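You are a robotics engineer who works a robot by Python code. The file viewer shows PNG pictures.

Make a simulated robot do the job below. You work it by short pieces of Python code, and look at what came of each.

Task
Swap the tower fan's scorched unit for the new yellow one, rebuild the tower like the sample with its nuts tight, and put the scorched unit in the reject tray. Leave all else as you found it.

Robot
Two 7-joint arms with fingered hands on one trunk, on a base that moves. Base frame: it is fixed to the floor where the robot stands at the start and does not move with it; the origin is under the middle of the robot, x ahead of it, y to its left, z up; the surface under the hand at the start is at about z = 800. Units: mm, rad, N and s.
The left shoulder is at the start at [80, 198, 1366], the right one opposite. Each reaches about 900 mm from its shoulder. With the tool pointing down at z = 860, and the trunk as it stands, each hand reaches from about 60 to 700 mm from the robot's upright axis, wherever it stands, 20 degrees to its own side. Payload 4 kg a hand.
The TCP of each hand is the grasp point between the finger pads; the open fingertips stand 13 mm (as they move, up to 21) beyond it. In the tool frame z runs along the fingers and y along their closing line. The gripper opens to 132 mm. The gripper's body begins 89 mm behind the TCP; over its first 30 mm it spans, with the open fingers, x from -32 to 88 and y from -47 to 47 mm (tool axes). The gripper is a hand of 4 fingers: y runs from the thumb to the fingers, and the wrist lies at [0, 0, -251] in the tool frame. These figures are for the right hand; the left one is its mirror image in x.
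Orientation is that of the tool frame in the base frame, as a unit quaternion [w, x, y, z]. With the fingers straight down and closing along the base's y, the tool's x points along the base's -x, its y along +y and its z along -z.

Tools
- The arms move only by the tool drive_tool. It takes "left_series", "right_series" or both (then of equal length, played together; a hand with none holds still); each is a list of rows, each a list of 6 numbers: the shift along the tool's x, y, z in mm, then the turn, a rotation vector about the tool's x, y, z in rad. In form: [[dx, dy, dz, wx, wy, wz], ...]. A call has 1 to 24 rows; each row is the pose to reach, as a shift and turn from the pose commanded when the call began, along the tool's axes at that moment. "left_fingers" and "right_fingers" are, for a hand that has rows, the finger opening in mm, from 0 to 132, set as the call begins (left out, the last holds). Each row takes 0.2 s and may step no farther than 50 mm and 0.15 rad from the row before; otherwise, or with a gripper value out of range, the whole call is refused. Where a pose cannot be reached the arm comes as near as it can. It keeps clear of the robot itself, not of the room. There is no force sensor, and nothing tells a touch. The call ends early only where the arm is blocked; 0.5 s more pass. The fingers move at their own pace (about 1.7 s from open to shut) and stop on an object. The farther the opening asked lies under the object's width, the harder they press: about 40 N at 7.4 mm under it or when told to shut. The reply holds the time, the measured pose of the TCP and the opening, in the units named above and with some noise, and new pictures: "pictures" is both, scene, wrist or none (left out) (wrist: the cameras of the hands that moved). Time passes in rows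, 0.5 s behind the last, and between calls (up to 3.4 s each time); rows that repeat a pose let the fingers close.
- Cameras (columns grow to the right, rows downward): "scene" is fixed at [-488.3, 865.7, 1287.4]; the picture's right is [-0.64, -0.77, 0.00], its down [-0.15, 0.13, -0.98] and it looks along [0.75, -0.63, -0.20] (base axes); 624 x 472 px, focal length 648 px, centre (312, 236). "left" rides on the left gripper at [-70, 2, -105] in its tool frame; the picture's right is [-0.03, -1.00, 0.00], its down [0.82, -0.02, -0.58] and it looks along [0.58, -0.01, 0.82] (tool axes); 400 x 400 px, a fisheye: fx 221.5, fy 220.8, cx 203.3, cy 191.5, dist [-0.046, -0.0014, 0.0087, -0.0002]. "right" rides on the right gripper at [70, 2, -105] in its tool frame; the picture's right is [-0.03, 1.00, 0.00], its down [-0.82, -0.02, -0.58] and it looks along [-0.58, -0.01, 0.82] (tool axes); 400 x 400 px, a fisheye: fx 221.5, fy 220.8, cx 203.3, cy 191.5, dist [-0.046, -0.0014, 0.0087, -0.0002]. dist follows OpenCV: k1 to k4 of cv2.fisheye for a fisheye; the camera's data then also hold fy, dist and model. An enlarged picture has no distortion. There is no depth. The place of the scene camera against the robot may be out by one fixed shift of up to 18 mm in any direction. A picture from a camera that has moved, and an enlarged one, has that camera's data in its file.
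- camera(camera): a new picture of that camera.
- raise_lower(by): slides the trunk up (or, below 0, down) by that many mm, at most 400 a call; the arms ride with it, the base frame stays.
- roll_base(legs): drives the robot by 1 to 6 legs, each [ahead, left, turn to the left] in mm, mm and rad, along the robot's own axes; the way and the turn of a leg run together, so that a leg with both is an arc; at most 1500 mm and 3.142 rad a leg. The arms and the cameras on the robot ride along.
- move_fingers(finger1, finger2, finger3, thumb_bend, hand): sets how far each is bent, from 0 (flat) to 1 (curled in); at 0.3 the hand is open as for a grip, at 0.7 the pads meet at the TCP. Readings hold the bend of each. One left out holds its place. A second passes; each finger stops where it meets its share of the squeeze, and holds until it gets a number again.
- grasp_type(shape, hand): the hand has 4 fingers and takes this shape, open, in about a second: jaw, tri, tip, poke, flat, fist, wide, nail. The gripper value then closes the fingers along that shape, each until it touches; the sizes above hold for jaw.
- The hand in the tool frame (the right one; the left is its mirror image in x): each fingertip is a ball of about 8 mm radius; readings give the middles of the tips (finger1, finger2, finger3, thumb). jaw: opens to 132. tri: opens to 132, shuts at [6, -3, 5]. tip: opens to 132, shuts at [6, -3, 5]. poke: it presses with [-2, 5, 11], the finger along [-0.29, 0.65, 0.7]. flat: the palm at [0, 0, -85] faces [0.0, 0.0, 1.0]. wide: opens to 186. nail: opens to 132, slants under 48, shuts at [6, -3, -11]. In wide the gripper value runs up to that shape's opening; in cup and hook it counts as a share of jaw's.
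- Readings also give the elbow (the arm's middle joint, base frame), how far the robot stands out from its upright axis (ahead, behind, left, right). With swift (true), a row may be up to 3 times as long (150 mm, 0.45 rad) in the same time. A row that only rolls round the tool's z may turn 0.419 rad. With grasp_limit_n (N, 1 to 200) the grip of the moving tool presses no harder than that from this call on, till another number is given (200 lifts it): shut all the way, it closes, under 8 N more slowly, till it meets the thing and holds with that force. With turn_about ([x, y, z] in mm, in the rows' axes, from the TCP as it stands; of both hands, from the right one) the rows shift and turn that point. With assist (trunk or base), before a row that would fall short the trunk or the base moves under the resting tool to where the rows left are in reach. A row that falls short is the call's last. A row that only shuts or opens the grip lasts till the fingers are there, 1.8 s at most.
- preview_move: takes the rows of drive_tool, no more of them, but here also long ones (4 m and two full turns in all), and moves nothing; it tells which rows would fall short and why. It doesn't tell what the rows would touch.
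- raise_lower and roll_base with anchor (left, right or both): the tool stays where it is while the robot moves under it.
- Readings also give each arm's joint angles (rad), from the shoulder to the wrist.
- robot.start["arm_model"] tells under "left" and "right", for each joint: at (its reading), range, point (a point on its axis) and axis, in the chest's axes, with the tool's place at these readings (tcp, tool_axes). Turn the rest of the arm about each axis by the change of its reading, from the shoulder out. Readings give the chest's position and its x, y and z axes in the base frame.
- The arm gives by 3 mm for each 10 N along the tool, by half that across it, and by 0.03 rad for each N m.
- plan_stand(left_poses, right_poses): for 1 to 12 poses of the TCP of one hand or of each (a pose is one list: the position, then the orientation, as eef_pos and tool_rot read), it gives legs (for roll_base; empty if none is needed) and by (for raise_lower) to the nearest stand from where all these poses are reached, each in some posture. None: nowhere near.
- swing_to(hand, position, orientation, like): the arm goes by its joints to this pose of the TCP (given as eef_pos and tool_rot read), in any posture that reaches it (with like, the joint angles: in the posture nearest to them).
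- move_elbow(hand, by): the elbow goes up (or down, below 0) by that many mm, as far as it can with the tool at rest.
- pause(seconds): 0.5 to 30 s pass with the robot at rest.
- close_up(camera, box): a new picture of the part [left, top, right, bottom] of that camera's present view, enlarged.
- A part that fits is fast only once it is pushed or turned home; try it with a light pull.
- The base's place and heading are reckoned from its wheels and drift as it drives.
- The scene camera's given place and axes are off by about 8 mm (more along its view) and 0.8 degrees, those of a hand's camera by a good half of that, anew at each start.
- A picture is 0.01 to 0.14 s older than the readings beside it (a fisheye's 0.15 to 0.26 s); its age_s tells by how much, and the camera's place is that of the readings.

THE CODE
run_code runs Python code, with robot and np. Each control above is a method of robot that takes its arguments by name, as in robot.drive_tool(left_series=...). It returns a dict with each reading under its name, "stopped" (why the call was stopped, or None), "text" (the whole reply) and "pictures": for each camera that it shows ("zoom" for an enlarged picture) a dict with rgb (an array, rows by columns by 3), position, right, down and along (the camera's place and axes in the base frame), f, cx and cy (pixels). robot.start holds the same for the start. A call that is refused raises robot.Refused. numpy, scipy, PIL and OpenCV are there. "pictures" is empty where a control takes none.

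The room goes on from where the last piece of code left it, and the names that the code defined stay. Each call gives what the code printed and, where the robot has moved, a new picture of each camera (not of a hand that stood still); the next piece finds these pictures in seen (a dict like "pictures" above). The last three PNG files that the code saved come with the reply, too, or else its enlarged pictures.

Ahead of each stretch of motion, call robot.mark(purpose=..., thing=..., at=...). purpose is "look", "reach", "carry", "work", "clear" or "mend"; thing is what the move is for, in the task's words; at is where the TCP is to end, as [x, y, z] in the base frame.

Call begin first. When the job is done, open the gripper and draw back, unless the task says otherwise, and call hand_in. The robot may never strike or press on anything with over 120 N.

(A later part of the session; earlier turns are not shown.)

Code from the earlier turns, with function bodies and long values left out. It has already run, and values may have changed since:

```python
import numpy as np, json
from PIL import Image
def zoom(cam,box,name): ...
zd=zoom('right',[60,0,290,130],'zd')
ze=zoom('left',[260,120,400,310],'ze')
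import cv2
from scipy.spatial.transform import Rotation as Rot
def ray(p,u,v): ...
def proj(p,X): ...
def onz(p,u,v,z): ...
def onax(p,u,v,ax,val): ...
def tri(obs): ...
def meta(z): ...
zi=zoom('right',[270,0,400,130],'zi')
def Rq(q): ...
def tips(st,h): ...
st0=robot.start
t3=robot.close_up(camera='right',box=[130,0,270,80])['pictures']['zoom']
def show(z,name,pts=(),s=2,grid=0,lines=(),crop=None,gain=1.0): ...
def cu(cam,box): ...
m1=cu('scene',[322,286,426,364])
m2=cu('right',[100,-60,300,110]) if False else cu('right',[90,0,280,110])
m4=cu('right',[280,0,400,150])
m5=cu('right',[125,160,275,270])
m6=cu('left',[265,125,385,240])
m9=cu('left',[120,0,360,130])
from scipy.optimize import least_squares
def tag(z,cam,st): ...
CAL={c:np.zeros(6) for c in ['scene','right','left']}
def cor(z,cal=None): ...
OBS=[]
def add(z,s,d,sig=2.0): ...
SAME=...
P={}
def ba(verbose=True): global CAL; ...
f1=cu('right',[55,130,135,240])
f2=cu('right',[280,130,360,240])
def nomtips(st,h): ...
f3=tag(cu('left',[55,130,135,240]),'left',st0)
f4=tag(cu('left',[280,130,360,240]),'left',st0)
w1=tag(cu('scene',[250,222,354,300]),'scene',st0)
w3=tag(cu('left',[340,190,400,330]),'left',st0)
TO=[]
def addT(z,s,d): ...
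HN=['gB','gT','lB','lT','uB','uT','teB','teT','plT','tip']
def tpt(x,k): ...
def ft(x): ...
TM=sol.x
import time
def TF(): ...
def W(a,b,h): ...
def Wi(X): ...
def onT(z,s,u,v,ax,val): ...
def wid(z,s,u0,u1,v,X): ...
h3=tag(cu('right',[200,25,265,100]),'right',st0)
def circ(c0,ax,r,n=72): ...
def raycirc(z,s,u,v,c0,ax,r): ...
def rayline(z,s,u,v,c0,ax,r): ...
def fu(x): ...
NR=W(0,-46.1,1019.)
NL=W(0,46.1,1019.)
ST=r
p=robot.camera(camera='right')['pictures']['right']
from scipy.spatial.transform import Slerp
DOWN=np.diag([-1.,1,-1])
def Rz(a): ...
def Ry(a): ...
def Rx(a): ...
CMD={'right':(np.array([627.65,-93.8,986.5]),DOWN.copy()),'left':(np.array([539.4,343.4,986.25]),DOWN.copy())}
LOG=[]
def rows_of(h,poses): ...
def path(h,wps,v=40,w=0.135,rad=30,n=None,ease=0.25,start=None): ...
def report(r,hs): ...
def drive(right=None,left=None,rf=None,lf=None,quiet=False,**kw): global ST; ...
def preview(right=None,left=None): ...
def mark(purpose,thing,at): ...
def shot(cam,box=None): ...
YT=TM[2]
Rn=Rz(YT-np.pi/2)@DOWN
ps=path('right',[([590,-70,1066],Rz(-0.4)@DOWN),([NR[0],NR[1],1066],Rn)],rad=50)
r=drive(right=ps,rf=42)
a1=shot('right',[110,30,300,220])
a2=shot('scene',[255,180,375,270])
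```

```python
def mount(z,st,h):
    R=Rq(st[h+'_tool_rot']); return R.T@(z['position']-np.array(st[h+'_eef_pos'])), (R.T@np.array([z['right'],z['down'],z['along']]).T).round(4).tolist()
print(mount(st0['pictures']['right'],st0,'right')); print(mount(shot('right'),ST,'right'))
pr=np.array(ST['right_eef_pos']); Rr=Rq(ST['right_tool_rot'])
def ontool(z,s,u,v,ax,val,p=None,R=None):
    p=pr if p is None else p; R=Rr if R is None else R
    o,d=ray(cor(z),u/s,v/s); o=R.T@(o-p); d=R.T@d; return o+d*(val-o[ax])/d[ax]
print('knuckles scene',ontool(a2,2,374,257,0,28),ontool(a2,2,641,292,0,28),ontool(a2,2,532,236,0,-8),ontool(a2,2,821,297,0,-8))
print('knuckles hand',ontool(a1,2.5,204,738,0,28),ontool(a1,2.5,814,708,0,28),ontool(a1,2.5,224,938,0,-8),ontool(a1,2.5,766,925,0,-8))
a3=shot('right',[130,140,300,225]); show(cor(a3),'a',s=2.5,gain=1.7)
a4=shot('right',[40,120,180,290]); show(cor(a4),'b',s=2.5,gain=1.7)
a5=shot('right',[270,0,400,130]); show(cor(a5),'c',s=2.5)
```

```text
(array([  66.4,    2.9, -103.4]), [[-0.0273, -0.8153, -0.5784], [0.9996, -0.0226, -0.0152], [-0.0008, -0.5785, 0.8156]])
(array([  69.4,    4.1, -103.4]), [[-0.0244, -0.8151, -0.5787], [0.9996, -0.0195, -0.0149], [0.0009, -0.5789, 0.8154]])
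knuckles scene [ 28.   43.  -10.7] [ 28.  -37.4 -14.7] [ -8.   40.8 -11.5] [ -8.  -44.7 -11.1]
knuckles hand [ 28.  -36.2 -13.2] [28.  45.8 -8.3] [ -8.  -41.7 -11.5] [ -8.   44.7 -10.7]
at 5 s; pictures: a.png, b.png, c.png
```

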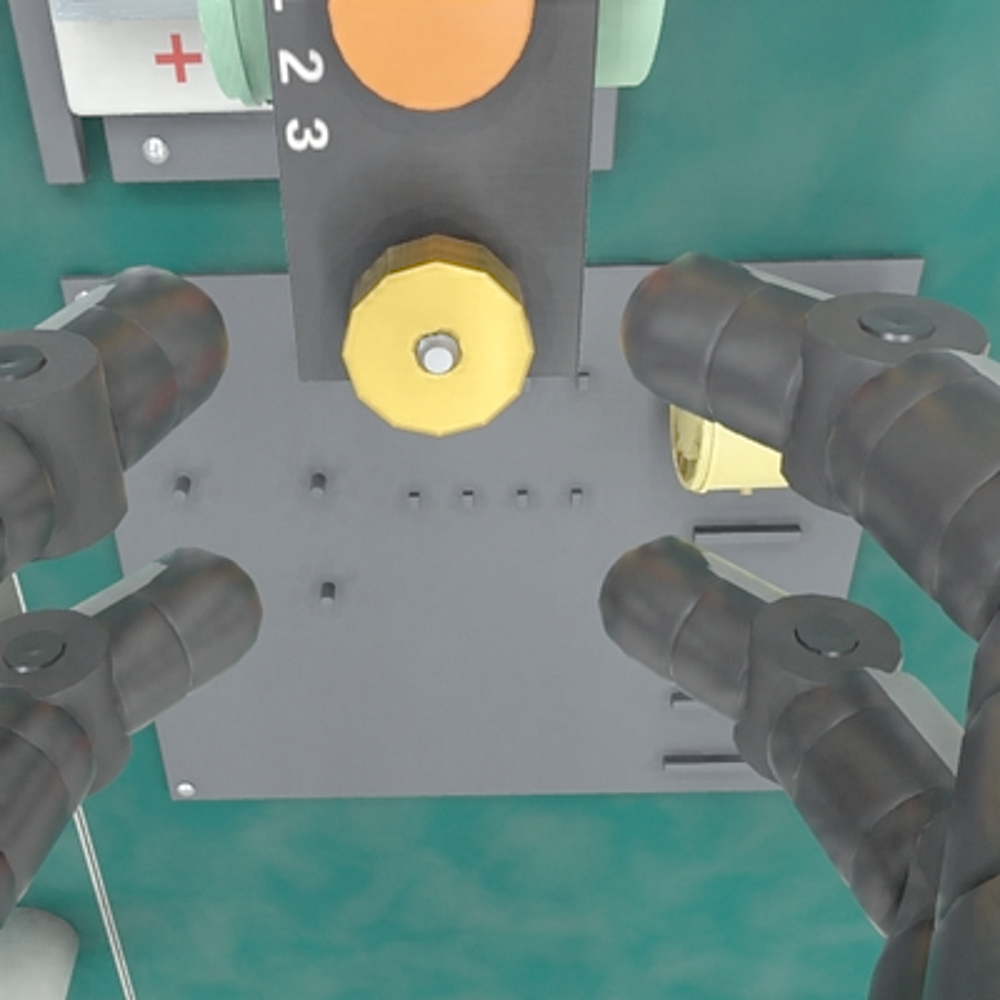

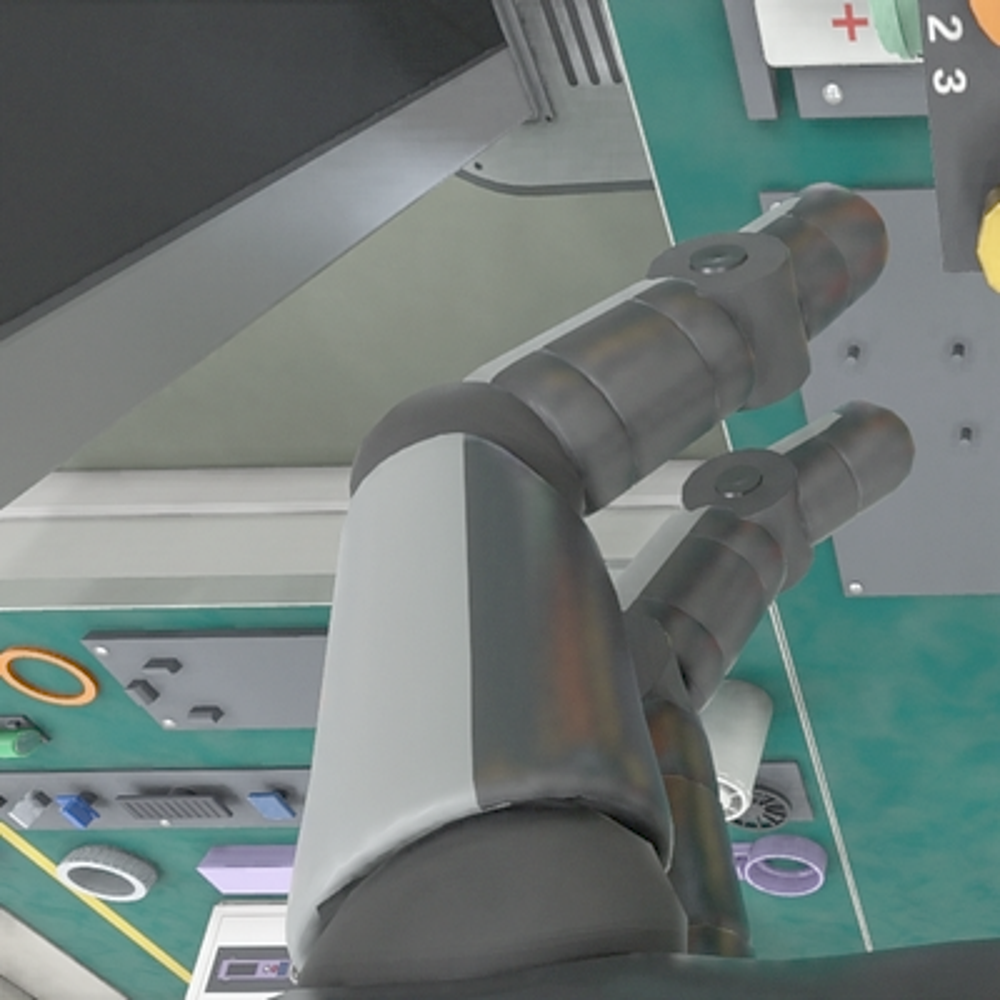

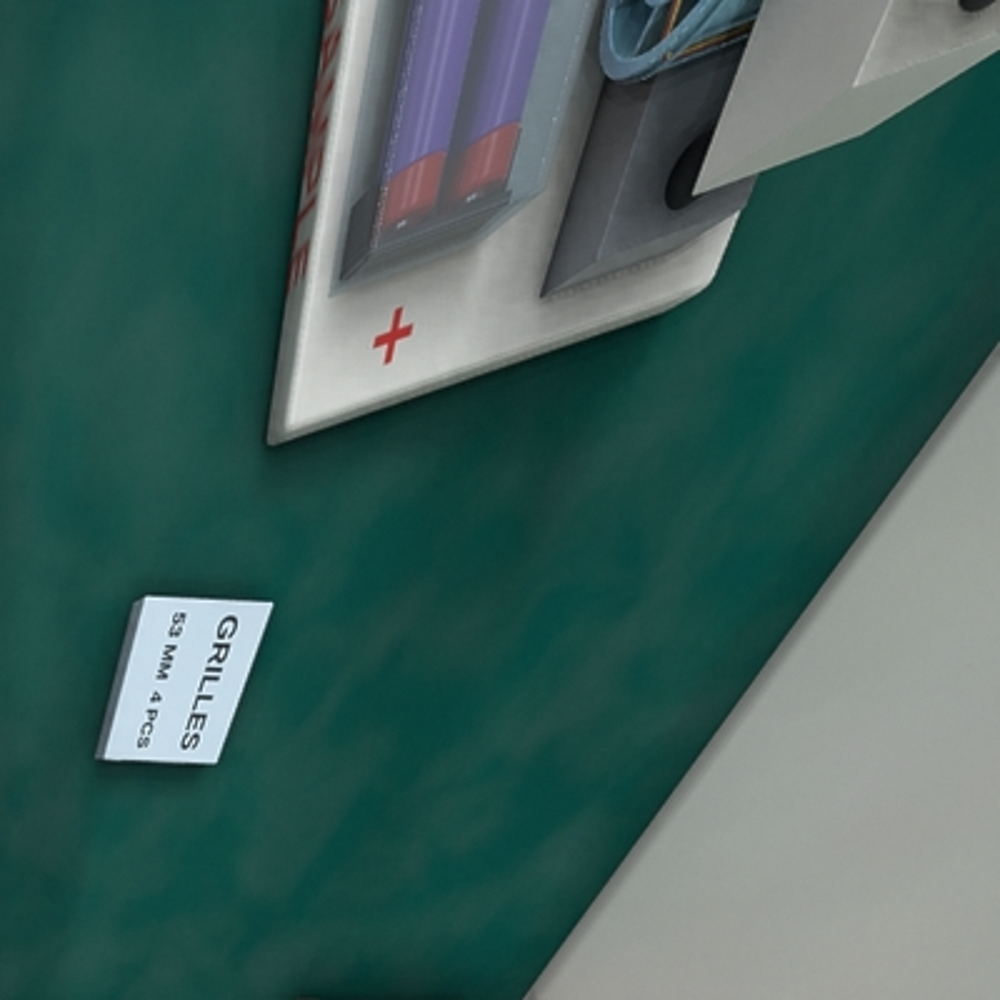

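```python
def axes(z):
    M=np.array([z['right'],z['down'],z['along']]).T; U,_,Vt=np.linalg.svd(M); return U@Vt
M0=Rot.from_matrix(np.array([[-0.0258,-0.8152,-0.5785],[0.9996,-0.021,-0.015],[0,-0.5787,0.8155]])).as_matrix()
Lb=st0['pictures']['left']; M0L=Rq(st0['left_tool_rot']).T@axes(Lb)
MNT={'right':(np.array([70,2,-105.]),M0),'left':(np.array([-70,2,-105.]),M0L)}
STATES={}
def newstate(name,h,st,base,cmd=None):
    p=np.array(st[h+'_eef_pos'],float); R=Rq(st[h+'_tool_rot'])
    if cmd is not None:
        p=0.6*p+0.4*cmd[0]; R=Slerp([0,1],Rot.from_matrix([R,cmd[1]]))(0.3).as_matrix()
    STATES[name]=dict(h=h,p=p,R=R,B=axes(base),d=np.zeros(6))
newstate('r0','right',st0,st0['pictures']['right'],(np.array([627.65,-93.8,986.5]),DOWN))
newstate('l0','left',st0,Lb,(np.array([539.4,343.4,986.25]),DOWN))
newstate('r1','right',ST,robot.camera(camera='right')['pictures']['right'],CMD['right'])
def settag(z,s): z['state']=s; z['rel']=STATES[s]['B'].T@axes(z); z['cam']=STATES[s]['h']
for z in [m2,m4,m5,t3,zd,zi,f1,f2,h3,st0['pictures']['right']]: settag(z,'r0')
for z in [m6,m9,ze,f3,f4,w3,Lb]: settag(z,'l0')
for z in [a1,a3,a4,a5]: settag(z,'r1')
def toolpose(s,ds=None):
    S_=STATES[s]; d=(ds or {}).get(s,S_['d']); return S_['p']+d[:3], Rot.from_rotvec(d[3:]).as_matrix()@S_['R']
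def cor(z,cal=None,ds=None):
    if z.get('done'): return z
    c=(cal or CAL)[z['cam']]; q=dict(z); q['done']=True
    if z['cam']=='scene':
        dR=Rot.from_rotvec(c[3:]).as_matrix(); q['position']=np.array(z['position'])+c[:3]
        for k in ['right','down','along']: q[k]=dR@np.array(z[k])
    else:
        p,R=toolpose(z['state'],ds); mp,mR=MNT[z['cam']]
        q['position']=p+R@(mp+c[:3]); A=R@Rot.from_rotvec(c[3:]).as_matrix()@mR@z['rel']
        q['right'],q['down'],q['along']=A.T
    return q
CAL['right'][:3]=[3,0,-7]; CAL['left'][:3]=[-2,1,-4]
# tips: known in the tool frame of a state
TIPS={'tip%d'%i:('l0' if i<4 else 'r0',np.array([(1 if i>=4 else -1)*a,b,5.])) for i,(a,b) in enumerate([(18,73.9),(-18,73.9),(-18,-73.9),(18,-73.9)]*2)}
for i,(a,b) in enumerate([(18,29),(-18,29),(-18,-29),(18,-29)]): TIPS['tr1_%d'%i]=('r1',np.array([a,b,5.]))
FIX={}
add(a3,2.5,dict(sB1=(576,494),sB2=(522,494),sB3=(468,495),sB4=(414,496),J3=(155,150),r1n=(695,529),r3n=(665,759),matFL=(922,258),matNL=(62,277),matNR=(170,799),scrNR=(185,789)),2.5)
add(m2,2.5,dict(matFL=(811,823)),2); add(m1,2,dict(matNL=(768,765),J3=(406,712)),2.5)
add(a1,2.5,dict(J2=(227,85),J3=(305,591),barFL=(657,30)),2)
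add(a5,2.5,dict(Gnl=(146,597),Gfl=(273,602),Gfr=(217,764),Gnr=(105,759),plus=(393,336)),2)
print('tip px radius',a3['f']*2.5*8/128,a3['f']*2.5*8/150)
add(a3,2.5,dict(tr1_0=(692,323),tr1_3=(158,334),tr1_1=(659,595),tr1_2=(202,605)),7)
add(a2,2,dict(tr1_0=(456,350),tr1_3=(650,393),tr1_2=(807,371)),6)
SAME+= [(2,['matFR','matFL','matNL','matNR'])]; SAME[2]=(2,['J1','J2','J3','J4'])
addT(a1,2.5,{('rl','tip'):(488,127),('rr','tip'):(500,734),('nl','plT'):(339,42),('fl','plT'):(634,31)})
addT(a3,2.5,{('rr','tip'):(438,359),('nr','plT'):(299,380),('fr','plT'):(578,377)})
TO[:]=[o for o in TO if not(o[0] is w1 and o[1][1]=='tip')]
addT(w1,2,{('rl','tip'):(318,188),('rr','tip'):(782,118)})
def ba(verbose=True):
    global CAL,TM
    names=sorted({o[1] for o in OBS}-set(TIPS)); X0=[]
    for n in names:
        if n in P: X0.append(P[n]); continue
        ob=[(cor(o[0]),o[2],o[3]) for o in OBS if o[1]==n]
        X0.append(tri(ob)[0] if len(ob)>1 else onz(*ob[0],804))
    cams=['scene','right','left']; sts=sorted({o[0]['state'] for o in OBS+TO if 'state' in o[0]})
    n1=18+6*len(sts); n2=n1+len(TM)
    x0=np.r_[np.concatenate([CAL[c] for c in cams]),np.concatenate([STATES[s]['d'] for s in sts]),TM,np.ravel(X0)]
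    def unpack(x):
        cal={c:x[6*i:6*i+6] for i,c in enumerate(cams)}; ds={s:x[18+6*i:24+6*i] for i,s in enumerate(sts)}
        pts={n:x[n2+3*i:n2+3+3*i] for i,n in enumerate(names)}
        for n,(s,t) in TIPS.items():
            p,R=toolpose(s,ds); pts[n]=p+R@t
        return cal,ds,x[n1:n2],pts
    def f(x):
        cal,ds,tm,pts=unpack(x); r=[]; cache={}
        def C(z):
            if id(z) not in cache: cache[id(z)]=cor(z,cal,ds)
            return cache[id(z)]
        for z,n,u,v,s in OBS: r+=list((proj(C(z),pts[n])-(u,v))/s)
        for z,k,u,v,s in TO: r+=list((proj(C(z),tpt(tm,k))-(u,v))/s)
        r+=list(cal['scene'][:3]/12)+list(cal['scene'][3:]/0.01)
        for c in cams[1:]: r+=list(cal[c][:3]/3.5)+list(cal[c][3:]/0.007)
        for s in sts: r+=list(ds[s][:3]/0.45)+list(ds[s][3:]/0.002)
        for ax,g in SAME:
            v=np.array([pts[n][ax] for n in g if n in pts]); r+=list((v-v.mean())/0.15)
        return np.array(r)
    sol=least_squares(f,x0,x_scale='jac',loss='soft_l1',max_nfev=30)
    CAL,ds,TM,pts=unpack(sol.x); P.update(pts)
    for s in sts: STATES[s]['d']=ds[s]
    sd=np.sqrt(np.diag(np.linalg.pinv(sol.jac.T@sol.jac)))
    for i,c in enumerate(cams): print(c,CAL[c][:3],np.degrees(CAL[c][3:]).round(2).tolist(),'sd',sd[6*i:6*i+3],np.degrees(sd[6*i+3:6*i+6]).round(2).tolist())
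    for s in sts: print(s,ds[s][:3],ds[s][3:].round(4).tolist())
    print('tower',TM[:2],sd[n1:n1+2],round(np.degrees(TM[2]),2),TM[3:6],dict(zip(HN,TM[6:].round(1).tolist())),'sd z',sd[n2-1].round(2))
    r=f(sol.x)[:2*(len(OBS)+len(TO))].reshape(-1,2); print('rms',np.sqrt((r**2).mean()))
    for o,e in zip(OBS+TO,r):
        if np.abs(e).max()>2: print('  big',o[0]['cam'],o[0].get('state'),o[1],e)
t=time.time(); ba(); print(time.time()-t); print(P['matFR'],P['J1'])
```

```text
tip px radius 74.765625 63.8
scene [-7.3  0.4 -5.6] [-0.02, 0.55, -0.08] sd [3.5 2.7 1.9] [0.05, 0.07, 0.14]
right [ 4.3 -0.5 -7.8] [0.18, -0.4, -0.03] sd [0.6 0.5 0.5] [0.11, 0.12, 0.16]
left [-3.2  2.2 -4.1] [0.07, 0.36, -0.02] sd [0.9 0.9 0.8] [0.17, 0.19, 0.17]
l0 [-0.  -0.3  0.2] [-0.0003, 0.0005, 0.0001]
r0 [ 0.2 -0.1 -0.1] [-0.0006, -0.0004, -0.0012]
r1 [-0.1  0.6 -0.1] [-0.0002, -0.0003, 0.0015]
tower [450.8 109.4] [0.5 0.5] -1.7 [115.5  43.6  92.3] {'gB': 816.4, 'gT': 835.9, 'lB': 861.5, 'lT': 895.2, 'uB': 920.9, 'uT': 954.4, 'teB': 980.3, 'teT': 1003.9, 'plT': 1009.7, 'tip': 1027.0} sd z 0.52
rms 1.38077706767647
  big scene None r4n [-2.   0.2]
  big left l0 barFL [2.1 1.9]
  big right r1 r1n [-0.2  2.9]
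  big right r1 r3n [  2.9 -22.5]
8.508286476135254
[ 599.3 -271.2  803.1] [473.6 190.8 810.1]
at 5 s; pictures: none, as the robot has not moved
```

```python
OBS[:]=[(o[0],'r4n')+o[2:] if (o[0] is a3 and o[1]=='r3n') else o for o in OBS]
ba()
YT=TM[2]; NR=W(0,-TM[5]/2,1020.); NL=W(0,TM[5]/2,1020.); print(NR,NL)
print('mid knuckle',ontool(a1,2.5,992,838,0,28.5),ontool(a1,2.5,814,708,0,27),ontool(a1,2.5,204,738,0,27))
print('nut top',onT(w1,2,318,203,0,0),onT(w1,2,781,131,0,0),'knob top',onT(w1,2,555,149,0,0))
ps=path('right',[([NL[0],NL[1],1050],Rz(YT-np.radians(5))@DOWN)]); print(len(ps)); preview(right=ps)
```

```text
scene [-7.1  0.2 -5.5] [-0.01, 0.55, -0.08] sd [3.5 2.7 1.9] [0.05, 0.07, 0.14]
right [ 4.5 -0.5 -7.8] [0.17, -0.45, -0.02] sd [0.6 0.5 0.5] [0.11, 0.12, 0.16]
left [-3.2  2.1 -4.1] [0.07, 0.34, -0.02] sd [0.9 0.9 0.8] [0.17, 0.19, 0.17]
l0 [-0.  -0.3  0.2] [-0.0003, 0.0004, 0.0001]
r0 [ 0.2 -0.1 -0.2] [-0.0007, -0.0002, -0.001]
r1 [-0.1  0.6  0. ] [-0.0004, -0.0004, 0.0012]
tower [450.9 109.4] [0.5 0.5] -1.7 [115.5  43.6  92.4] {'gB': 816.4, 'gT': 835.9, 'lB': 861.5, 'lT': 895.2, 'uB': 920.9, 'uT': 954.4, 'teB': 980.3, 'teT': 1003.9, 'plT': 1009.7, 'tip': 1027.0} sd z 0.52
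rms 0.5544402953543335
  big scene None r4n [-2.2  0.3]
  big left l0 barFL [2.1 1.9]
  big right r1 r1n [-0.1  2.4]
  big right r1 ('fr', 'plT') [-0.2 -2.1]
[ 449.5   63.2 1020. ] [ 452.2  155.5 1020. ]
mid knuckle [ 28.5  50.6 -43.8] [27.  44.  -9.6] [ 27.  -37.3 -14.7]
nut top [   0.    46.1 1024.8] [  -0.   -46.  1024.9] knob top [   0.    -0.  1027.7]
13
every row is in reach
right fingertips at the last pose, as now bent (base frame): [[437.0, 186.0, 1045.0], [473.0, 181.0, 1045.0], [466.0, 124.0, 1046.0], [430.0, 128.0, 1046.0]]
at 5 s; pictures: scene
```

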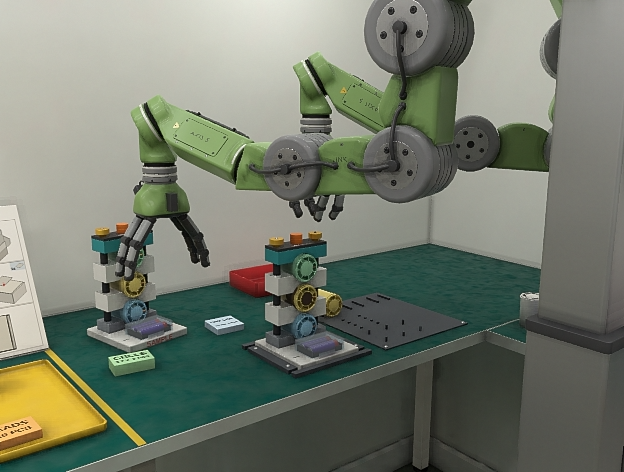

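```python
mark('reach','left nut',[NL[0],NL[1],1050])
r=drive(right=ps,rf=18); print(r['right_fingertips'],r['right_bend'],r['right_elbow'],r['chest position'])
_sc=[10]
def state(h):
    if STATES.get('_last'+h,(None,))[0] is ST: return STATES['_last'+h][1]
    _sc[0]+=1; n=h[0]+str(_sc[0]); newstate(n,h,ST,robot.camera(camera=h)['pictures'][h],CMD[h]); STATES['_last'+h]=(ST,n); return n
def shot(cam,box=None):
    z=cu(cam,box) if box else robot.camera(camera=cam)['pictures'][cam]
    z['cam']=cam
    if cam!='scene': settag(z,state(cam))
    return z
b1=shot('right',[130,110,280,260]); show(cor(b1),'a',s=2.5,pts=[W(0,46.2,1027),W(0,0,1027.7)],gain=1.4)
b2=shot('scene',[225,185,329,263]); show(cor(b2),'b',pts=tips(ST,'right'),gain=1.3)
```

```text
right cmd [ 452.2  155.5 1050. ] err [ 0.7 -2.   1.2] rot err [-0.004, 0.0, -0.001] grip 18.5 j [-0.761, 0.243, 1.312, 0.339, 2.21, 2.428, 1.517]
[[17.9, 17.7, 4.5], [-18.2, 16.3, 4.7], [-18.6, -16.8, 5.1], [18.4, -16.9, 5.3]] [0.65, 0.65, 0.65, 0.64] [229.4, -56.0, 1240.7] [4.3, 2.2, 1371.0]
at 8 s; pictures: scene, right, a.png, b.png
```

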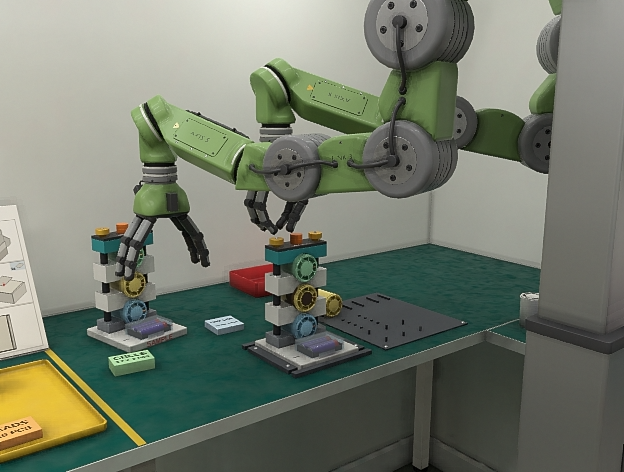

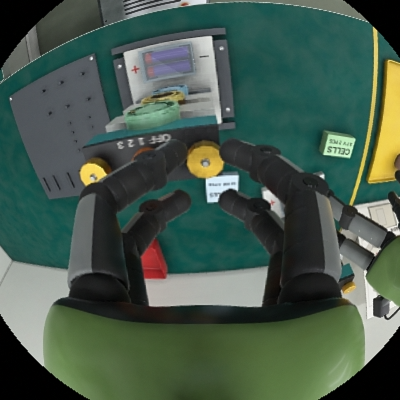

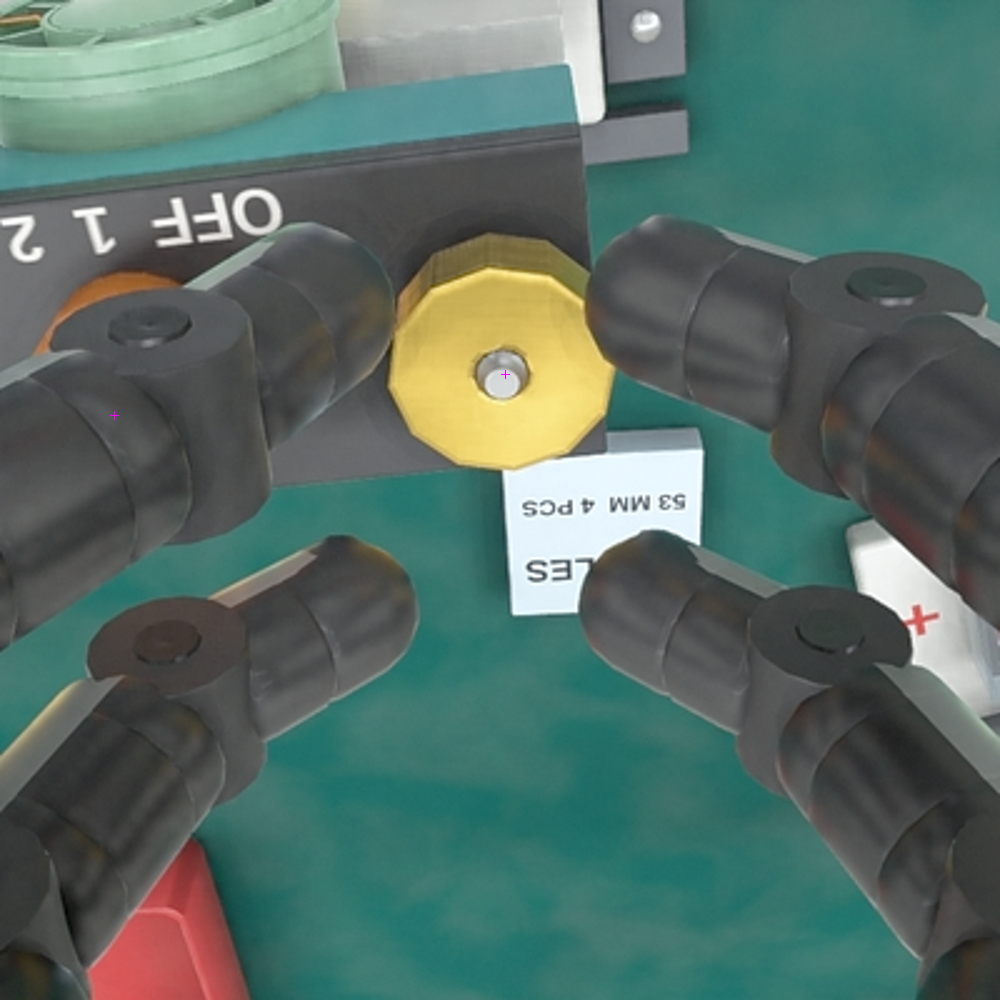

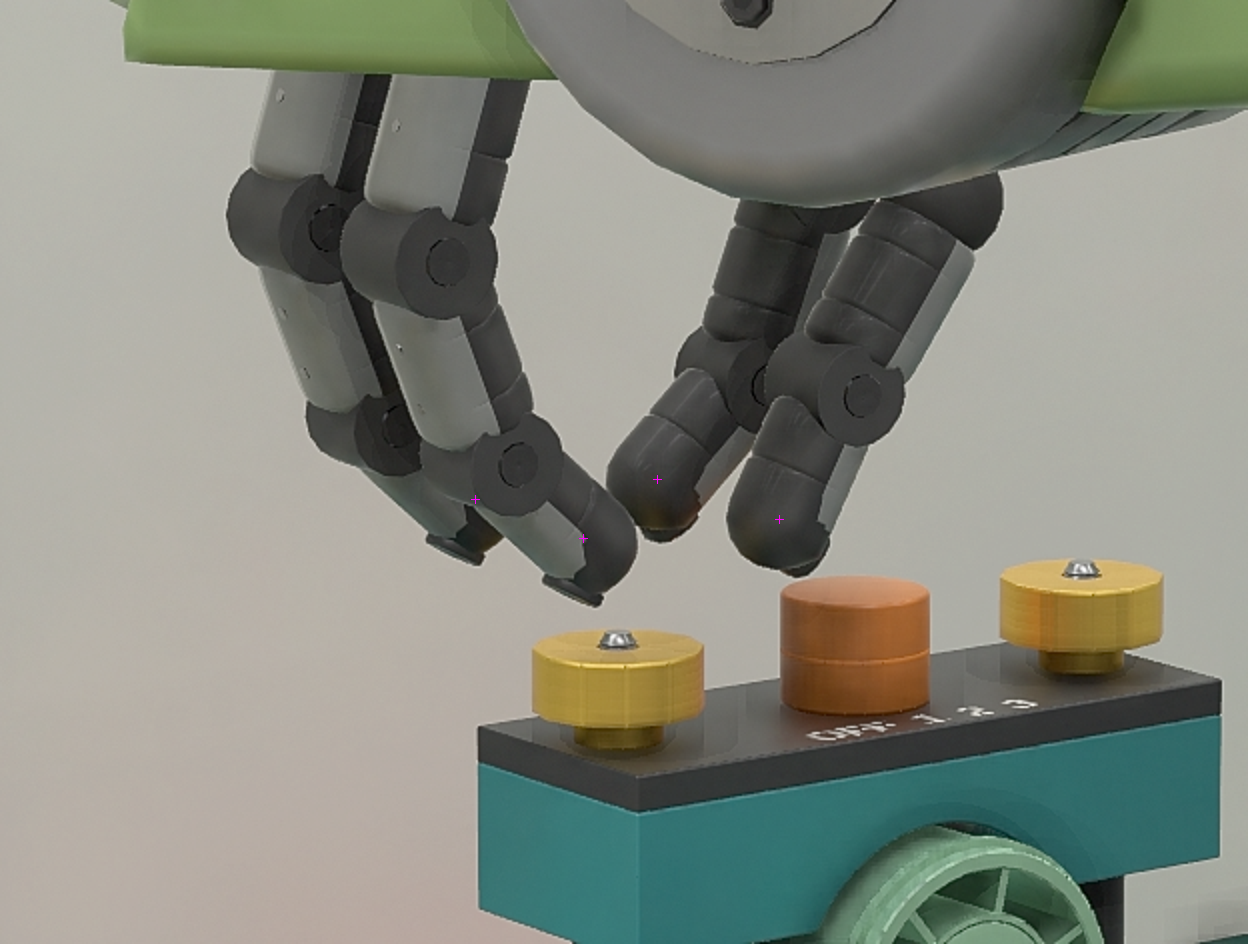

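```python
sname=b1['state']; pr,Rr=toolpose(sname)
for nm,u1,u2 in [('f1',(886,285),(517,464)),('th',(149,326),(862,397)),('f2',(829,633),(398,427))]:
    X,e=tri([(cor(b1),u1[0]/2.5,u1[1]/2.5),(cor(b2),u2[0]/2,u2[1]/2)]); print(nm,Rr.T@(X-pr),e)
print('mid',ontool(b2,2,446,262,0,28.5))
for i,(a,b) in enumerate([(18,17.1),(-18,17.1),(-18,-17.1),(18,-17.1)]): TIPS['tr2_%d'%i]=(sname,np.array([a,b,5.]))
print(b1['f']*2.5*8/128,b1['f']*2.5*8/150)
add(b1,2.5,dict(tr2_0=(666,296),tr2_3=(314,302),tr2_1=(648,600),tr2_2=(350,605),J1=(647,25),barFL=(688,152),Gfr=(512,613),Gnl=(703,449),plus=(919,620)),4)
add(b2,2,dict(tr2_0=(587,543),tr2_3=(778,520),tr2_2=(657,478)),5)
addT(b1,2.5,{('rl','tip'):(502,382),('nl','plT'):(582,140),('fl','plT'):(607,451),('nl','teB'):(570,65)})
del STATES['_lastright']; ba(); STATES['_lastright']=(ST,sname)
pr,Rr=toolpose(sname); print('nut in tool',Rr.T@(W(0,TM[5]/2,1020)-pr), pr)
```

```text
f1 [ 26.5  33.2 -10.6] [0.2, 0.2]
th [ 26.6 -27.4 -14.9] [0.0, 0.0]
f2 [-10.9  33.1 -10.3] [0.1, 0.1]
mid [ 28.5  46.1 -42.7]
83.265625 71.05333333333333
scene [-4.9  0.2 -5.9] [-0.01, 0.55, -0.13] sd [3.1 2.4 1.8] [0.05, 0.07, 0.13]
right [ 4.4 -0.3 -7.8] [0.19, -0.44, 0.06] sd [0.5 0.3 0.4] [0.1, 0.11, 0.14]
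left [-3.4  1.8 -4. ] [0.06, 0.33, 0.01] sd [1.  0.9 0.8] [0.17, 0.19, 0.17]
l0 [ 0.  -0.5  0.2] [-0.0003, 0.0004, 0.0001]
r0 [ 0.2 -0.1 -0.3] [-0.0006, -0.0005, -0.0005]
r1 [ 0.2  0.5 -0.1] [-0.0004, -0.0007, 0.0017]
r11 [-0.6  0.1  0.1] [-0.0004, 0.0001, -0.0008]
tower [451.3 109.3] [0.4 0.4] -1.76 [115.4  43.5  92.2] {'gB': 816.5, 'gT': 836.0, 'lB': 861.5, 'lT': 895.2, 'uB': 920.9, 'uT': 954.4, 'teB': 980.2, 'teT': 1003.8, 'plT': 1009.6, 'tip': 1026.9} sd z 0.45
rms 0.5739707707577968
  big scene None r4n [-2.2  0.3]
  big left l0 barFL [2.3 1.8]
  big right r1 r1n [-0.1  2.4]
  big right r11 tr2_3 [-0.3  2.3]
  big right r1 ('fr', 'plT') [-0.2 -2.1]
nut in tool [-0.6  1.1 30.9] [ 452.   154.4 1050.9]
at 8 s; pictures: none, as the robot has not moved
```

```python
def finger_pts(ty,thumb):
    # tip y -> (tip, distal knuckle, middle knuckle) as (y,z) in the tool frame
    T=[8,17.1,29,48,74]
    if thumb: sl=np.interp(ty,T,[31,27.5,23,12,-9]); ml=np.interp(ty,T,[33,28,20,5,-20])
    else: sl=np.interp(ty,T,[51,46,40,23,-9]); ml=np.interp(ty,T,[27,22,13,-2,-20])
    a=np.array([ty,5.]); b=a+22.3*np.array([np.sin(np.radians(sl)),-np.cos(np.radians(sl))]); c=b+34.5*np.array([np.sin(np.radians(ml)),-np.cos(np.radians(ml))])
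    return a,b,c,np.array([33,-89.])
def hand_spheres(opening,h='right'):
    out=[]; sx=1 if h=='right' else -1
    for x,sy,th in [(18,1,0),(-18,1,0),(-18,-1,0),(18,-1,1)]:
        a,b,c,d=finger_pts(opening/2+8,th)
        for p,q,r0,r1 in [(a,b,8,8.6),(b,c,8.6,10),(c,d,10.5,11.5)]:
            for t in np.linspace(0,1,12):
                m=p+(q-p)*t; out.append([sx*x,sy*m[0],m[1],r0+(r1-r0)*t])
    return np.array(out)
def knobclear(az,opening,tcpz):
    s=hand_spheres(opening); k=46.1*np.array([np.cos(az),np.sin(az)])
    dr=np.linalg.norm(s[:,:2]-k,axis=1)-11.9; dz=(tcpz-s[:,2])-1027.7
    return (np.hypot(np.maximum(dr,0),np.maximum(dz,0))-s[:,3]).min()
azs=np.arange(-120,70,10)
print('az   ',azs)
for op,z in [(6,1026),(6,1027),(6,1030),(14,1026.5),(18,1026.5),(14,1029),(14,1031),(16,1033)]:
    print(op,z,np.array([knobclear(np.radians(a),op,z) for a in azs]))
```

```text
az    [-120 -110 -100  -90  -80  -70  -60  -50  -40  -30  -20  -10    0   10   20   30   40   50   60]
6 1026 [-1.9 -0.2  2.8  7.2  9.3  6.   3.6  2.1  1.9  3.   5.2  7.7 10.3  7.7  5.2  2.  -0.8 -2.3 -1.9]
6 1027 [-1.1  0.6  3.5  7.7  9.9  6.6  4.1  2.6  2.3  3.3  5.3  7.7 10.3  7.7  5.2  2.1 -0.4 -1.6 -1.1]
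6 1030 [ 1.1  2.9  5.7  9.5 11.3  8.1  5.6  4.   3.4  3.9  5.5  7.7 10.3  7.7  5.3  2.9  1.1  0.5  1.1]
14 1026.5 [-3.5 -1.7  1.5  5.9  6.8  3.3  0.8 -0.3  0.2  2.2  5.3  8.4 12.   8.4  5.4  1.8 -1.7 -3.6 -3.5]
18 1026.5 [-4.5 -2.7  0.6  5.2  5.3  1.7 -0.7 -1.6 -0.6  2.   5.4  8.9 12.9  8.9  5.4  1.8 -2.1 -4.5 -4.5]
14 1029 [-1.6  0.2  3.2  7.4  7.9  4.5  2.   0.7  1.   2.6  5.3  8.4 12.   8.4  5.4  2.1 -0.7 -2.  -1.6]
14 1031 [-0.1  1.7  4.6  8.6  8.9  5.5  3.   1.6  1.6  2.9  5.4  8.4 12.   8.4  5.4  2.4  0.2 -0.7 -0.1]
16 1033 [ 0.8  2.6  5.5  9.5  9.1  5.7  3.1  1.7  1.7  3.   5.4  8.6 12.4  8.6  5.4  2.7  0.8  0.1  0.8]
at 8 s; pictures: none, as the robot has not moved
```

```python
def resync(h,p,R): CMD[h]=(np.array(p,float),R.copy())
YT=TM[2]; NR=W(0,-TM[5]/2,1020.); NL=W(0,TM[5]/2,1020.)
resync('right',pr,Rr)
def Rnut(deg): return Rz(YT+np.radians(deg))@DOWN
tgt=np.array([NL[0],NL[1],1026.3])
mark('reach','left nut',tgt)
drive(right=path('right',[(tgt,Rnut(-7))],v=9))
b3=shot('scene',[235,200,315,260]); show(cor(b3),'a',pts=tips(ST,'right'),gain=1.3,s=1.5)
b4=shot('right',[140,130,270,260]); show(cor(b4),'b',s=2,pts=[W(0,46.1,1027)],gain=1.4)
```

```text
right cmd [ 452.7  155.3 1026.3] err [-0.4  0.5 -0.3] rot err [0.004, -0.002, 0.007] grip 18.5 j [-0.761, 0.211, 1.244, 0.412, 2.253, 2.367, 1.592]
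at 9 s; pictures: scene, right, a.png, b.png
```

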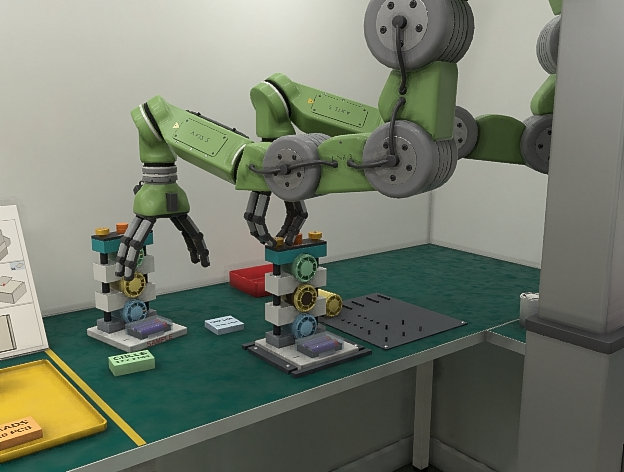

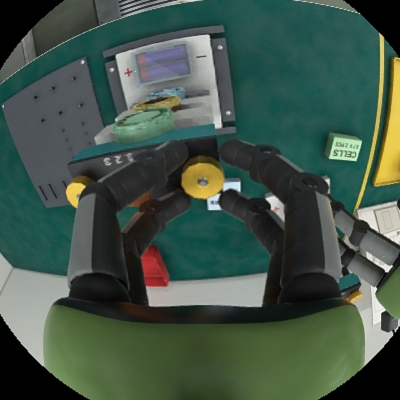

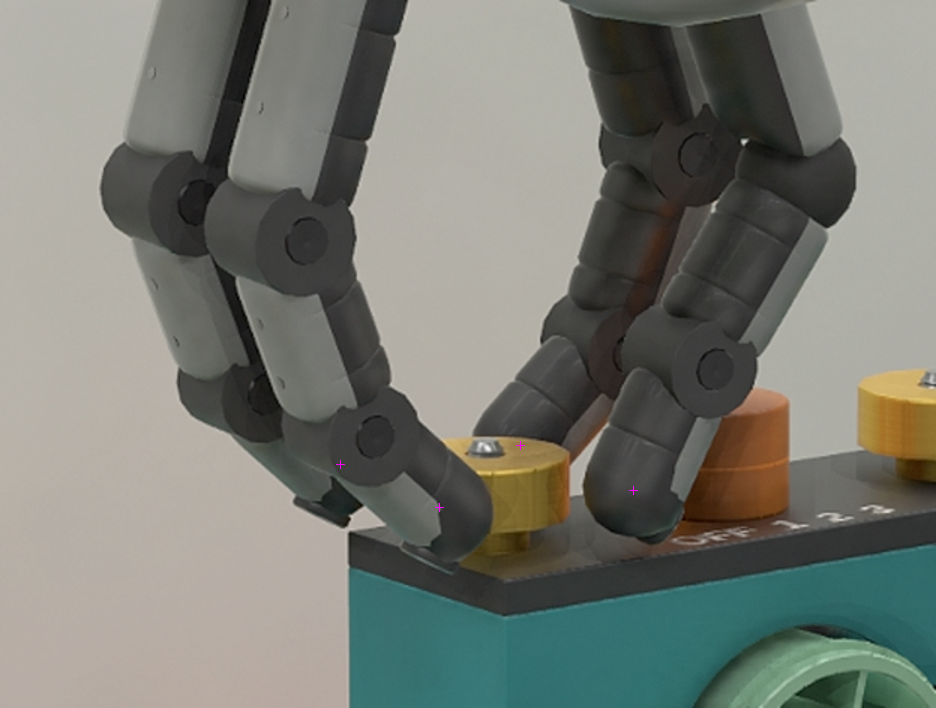

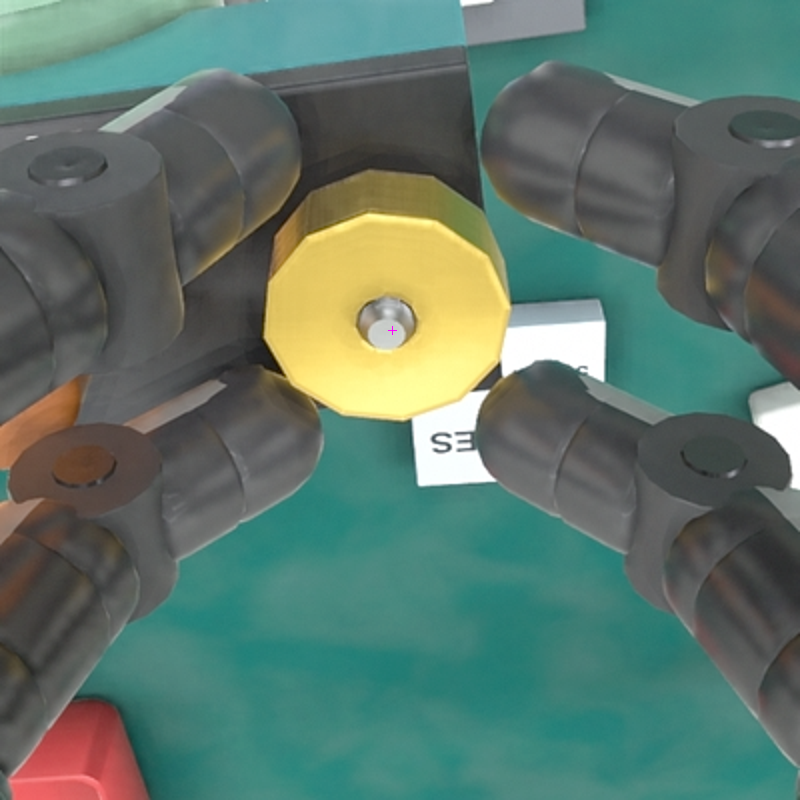

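```python
tgt=tgt+np.array([0,-0.8,0.2])
r=drive(right=[(tgt,Rnut(-7))]*2,rf=0,grasp_limit_n=25); print(r['right_fingertips'],r['right_bend'],r['clock'])
b4=shot('right',[140,130,270,260]); show(cor(b4),'b',s=2,gain=1.4)
b3=shot('scene',[235,200,315,260]); show(cor(b3),'a',gain=1.3,s=1.5)
```

```text
right cmd [ 452.7  154.5 1026.5] err [-0.6  1.  -0.4] rot err [0.002, -0.004, 0.007] grip 0.0 j [-0.761, 0.206, 1.248, 0.412, 2.253, 2.367, 1.59]
[[17.4, 2.6, 3.9], [-18.1, 4.0, 5.2], [-17.7, -3.5, 4.5], [19.4, -4.0, 3.6]] [0.72, 0.71, 0.72, 0.7] 10.8
at 11 s; pictures: scene, right, b.png, a.png
```

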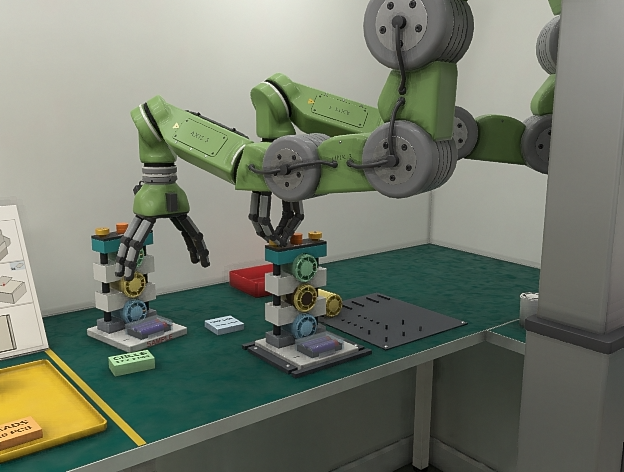

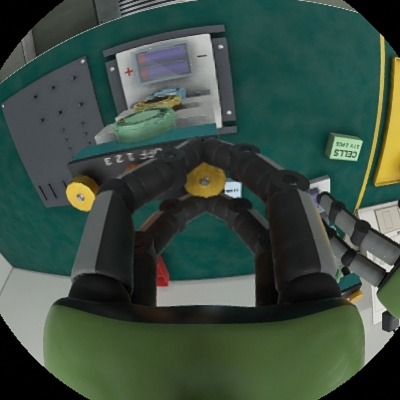

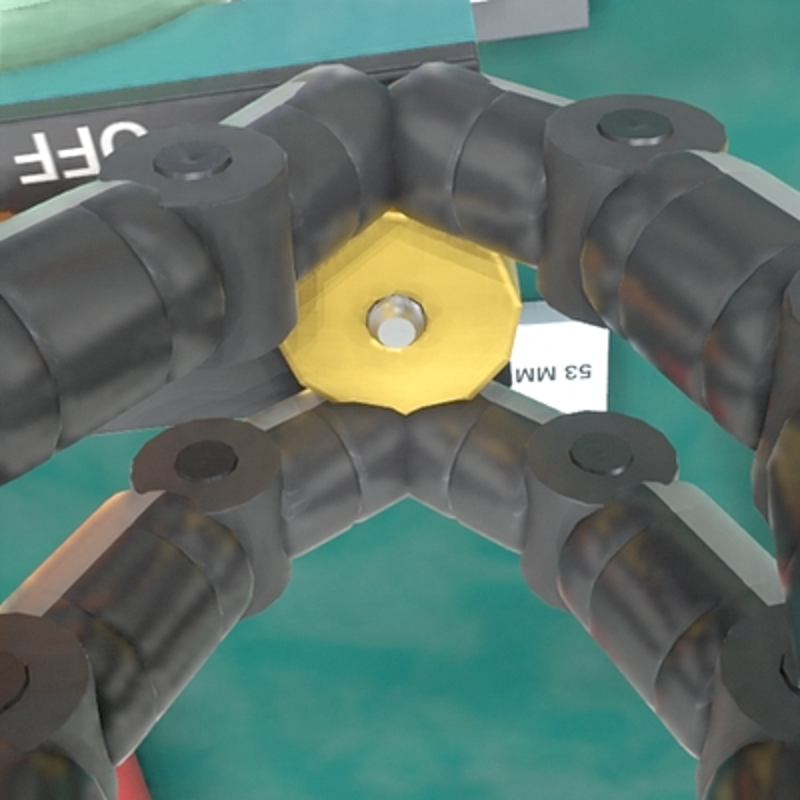

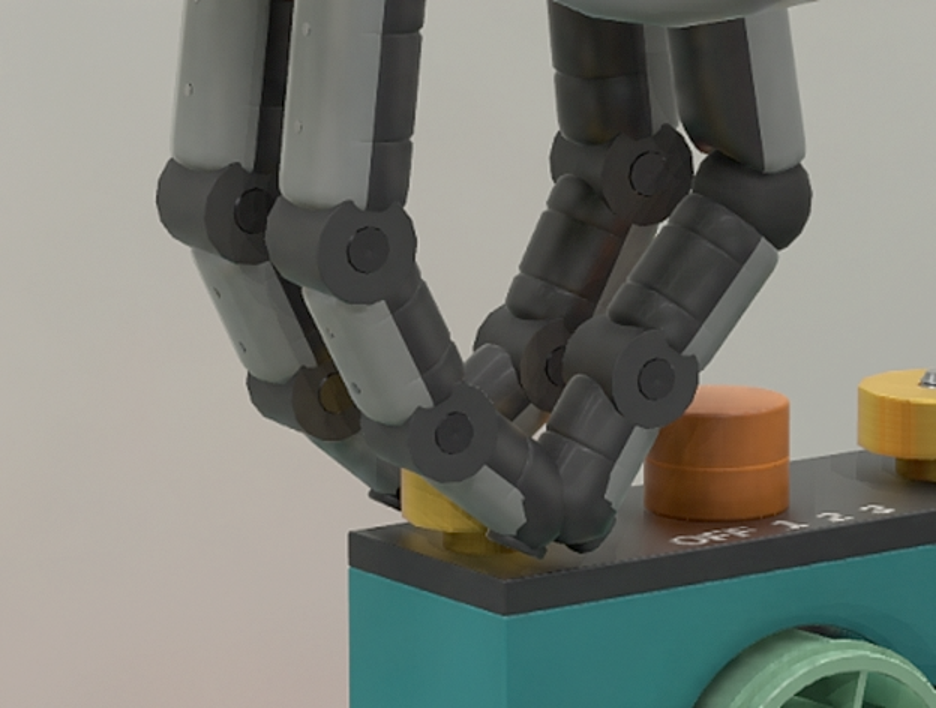

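```python
def rectify(z,centre,R=np.eye(3),half=20,ppm=12):
    # top view of the plane through centre (spanned by R's x,y); picture right = -y, up = +x
    c=cor(z); n=int(2*half*ppm); g=(np.arange(n)+.5)/ppm-half
    X=np.array(centre)[None,None]+(-g)[:,None,None]*R[:,0]+(-g)[None,:,None]*R[:,1]
    d=X-c['position']; x,y,w=d@c['right'],d@c['down'],d@c['along']
    return cv2.remap(z['rgb'],(c['cx']+c['f']*x/w-.5).astype(np.float32),(c['cy']+c['f']*y/w-.5).astype(np.float32),cv2.INTER_CUBIC)
def roll(h,p0,p1,a0,a1,step=17):
    n=max(2,int(np.ceil(abs(a1-a0)/step))+1)
    w=np.ones(n); w[0]=0.5; w[-1]=0.5; s=np.cumsum(w)/w.sum()
    return [(np.array(p0)+(np.array(p1)-p0)*t,Rnut(a0+(a1-a0)*t)) for t in s]
NBOX=[165,145,240,220]
n0=shot('right',NBOX); sL0=shot('scene',[255,222,315,267])
mark('work','left nut',tgt)
p1=tgt+[0,0,0.5]
r=drive(right=roll('right',tgt,p1,-7,128,15)); print(r['right_fingertips'],r['right_bend'],r['clock'])
n1=shot('right',NBOX); sL1=shot('scene',[255,222,315,267])
Image.fromarray(np.hstack([n0['rgb'],n1['rgb']])).resize((1400,700),Image.BICUBIC).save('a.png')
Image.fromarray(np.hstack([sL0['rgb'],sL1['rgb']])).save('b.png')
```

```text
right cmd [ 452.7  154.5 1027. ] err [-0.4  0.1 -0.8] rot err [0.004, -0.002, 0.005] grip 0.0 j [-0.759, 0.225, 1.377, 0.215, 2.313, 2.283, -0.709]
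[[17.9, 3.8, 4.9], [-17.6, 2.5, 4.0], [-18.0, -4.7, 4.5], [19.8, -1.8, 4.7]] [0.71, 0.73, 0.71, 0.7] 13.2
at 13 s; pictures: scene, right, a.png, b.png
```

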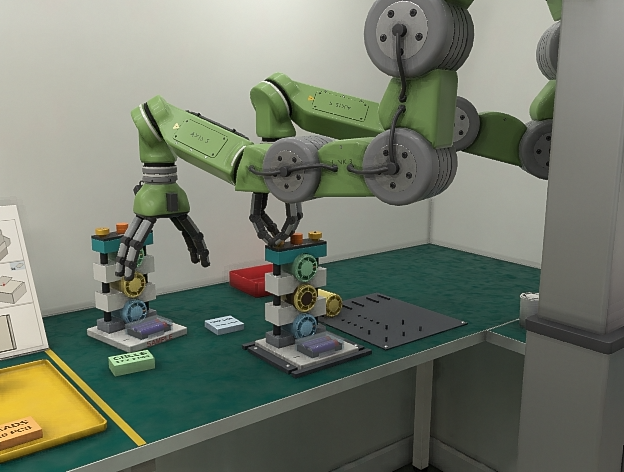

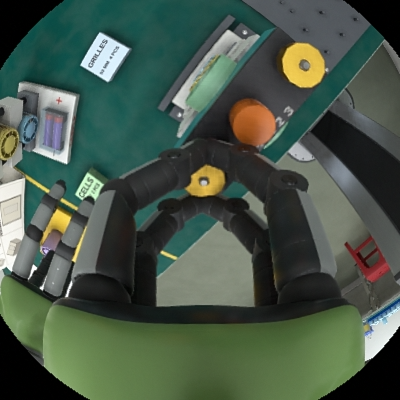

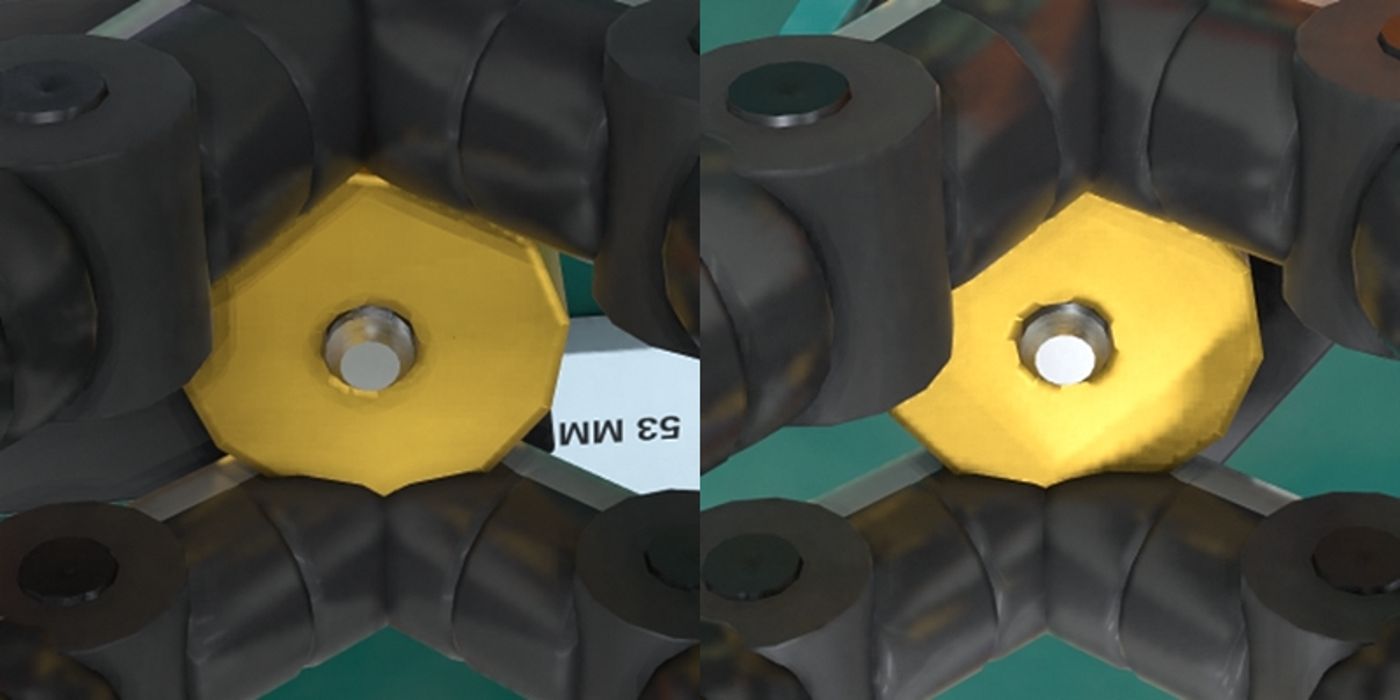

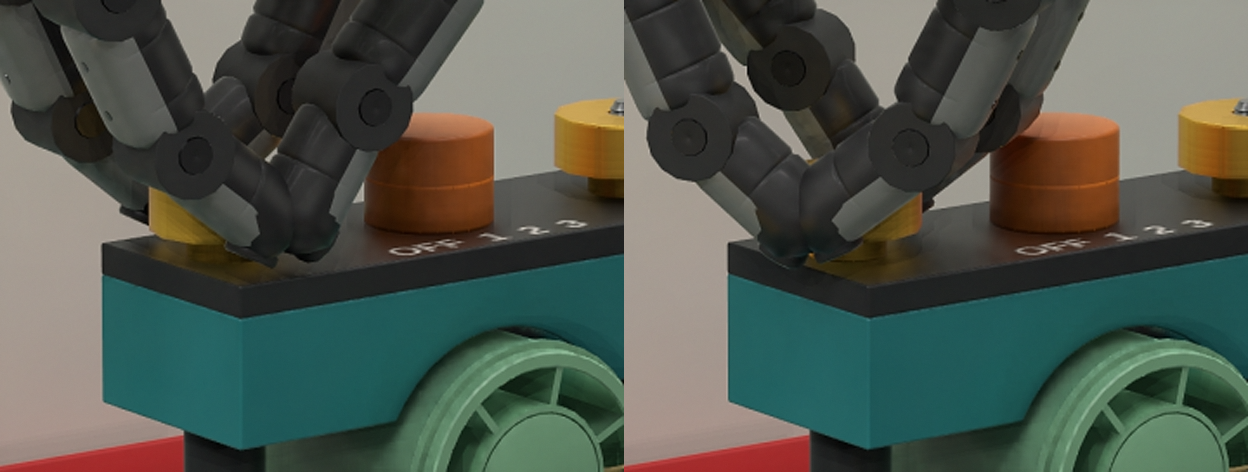

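```python
def nutview(z,c,half=17,ppm=14):
    im=Image.fromarray(rectify(z,c,TF()[1],half,ppm)); return np.array(im)
cL=W(0,TM[5]/2,1024.7)
Image.fromarray(np.hstack([nutview(z,cL) for z in (b1,n0,n1)])).save('a.png')
sL2=shot('scene',[262,230,290,251]); show(sL2,'b',s=1.5,gain=1.5)
A=np.hstack([cv2.resize(z['rgb'][170:290,130:320],None,fx=4,fy=4,interpolation=cv2.INTER_CUBIC) for z in (sL0,sL1)]); Image.fromarray((255*(A/255.)**0.6).astype(np.uint8)).save('c.png')
```

```text
at 13 s; pictures: a.png, b.png, c.png
```

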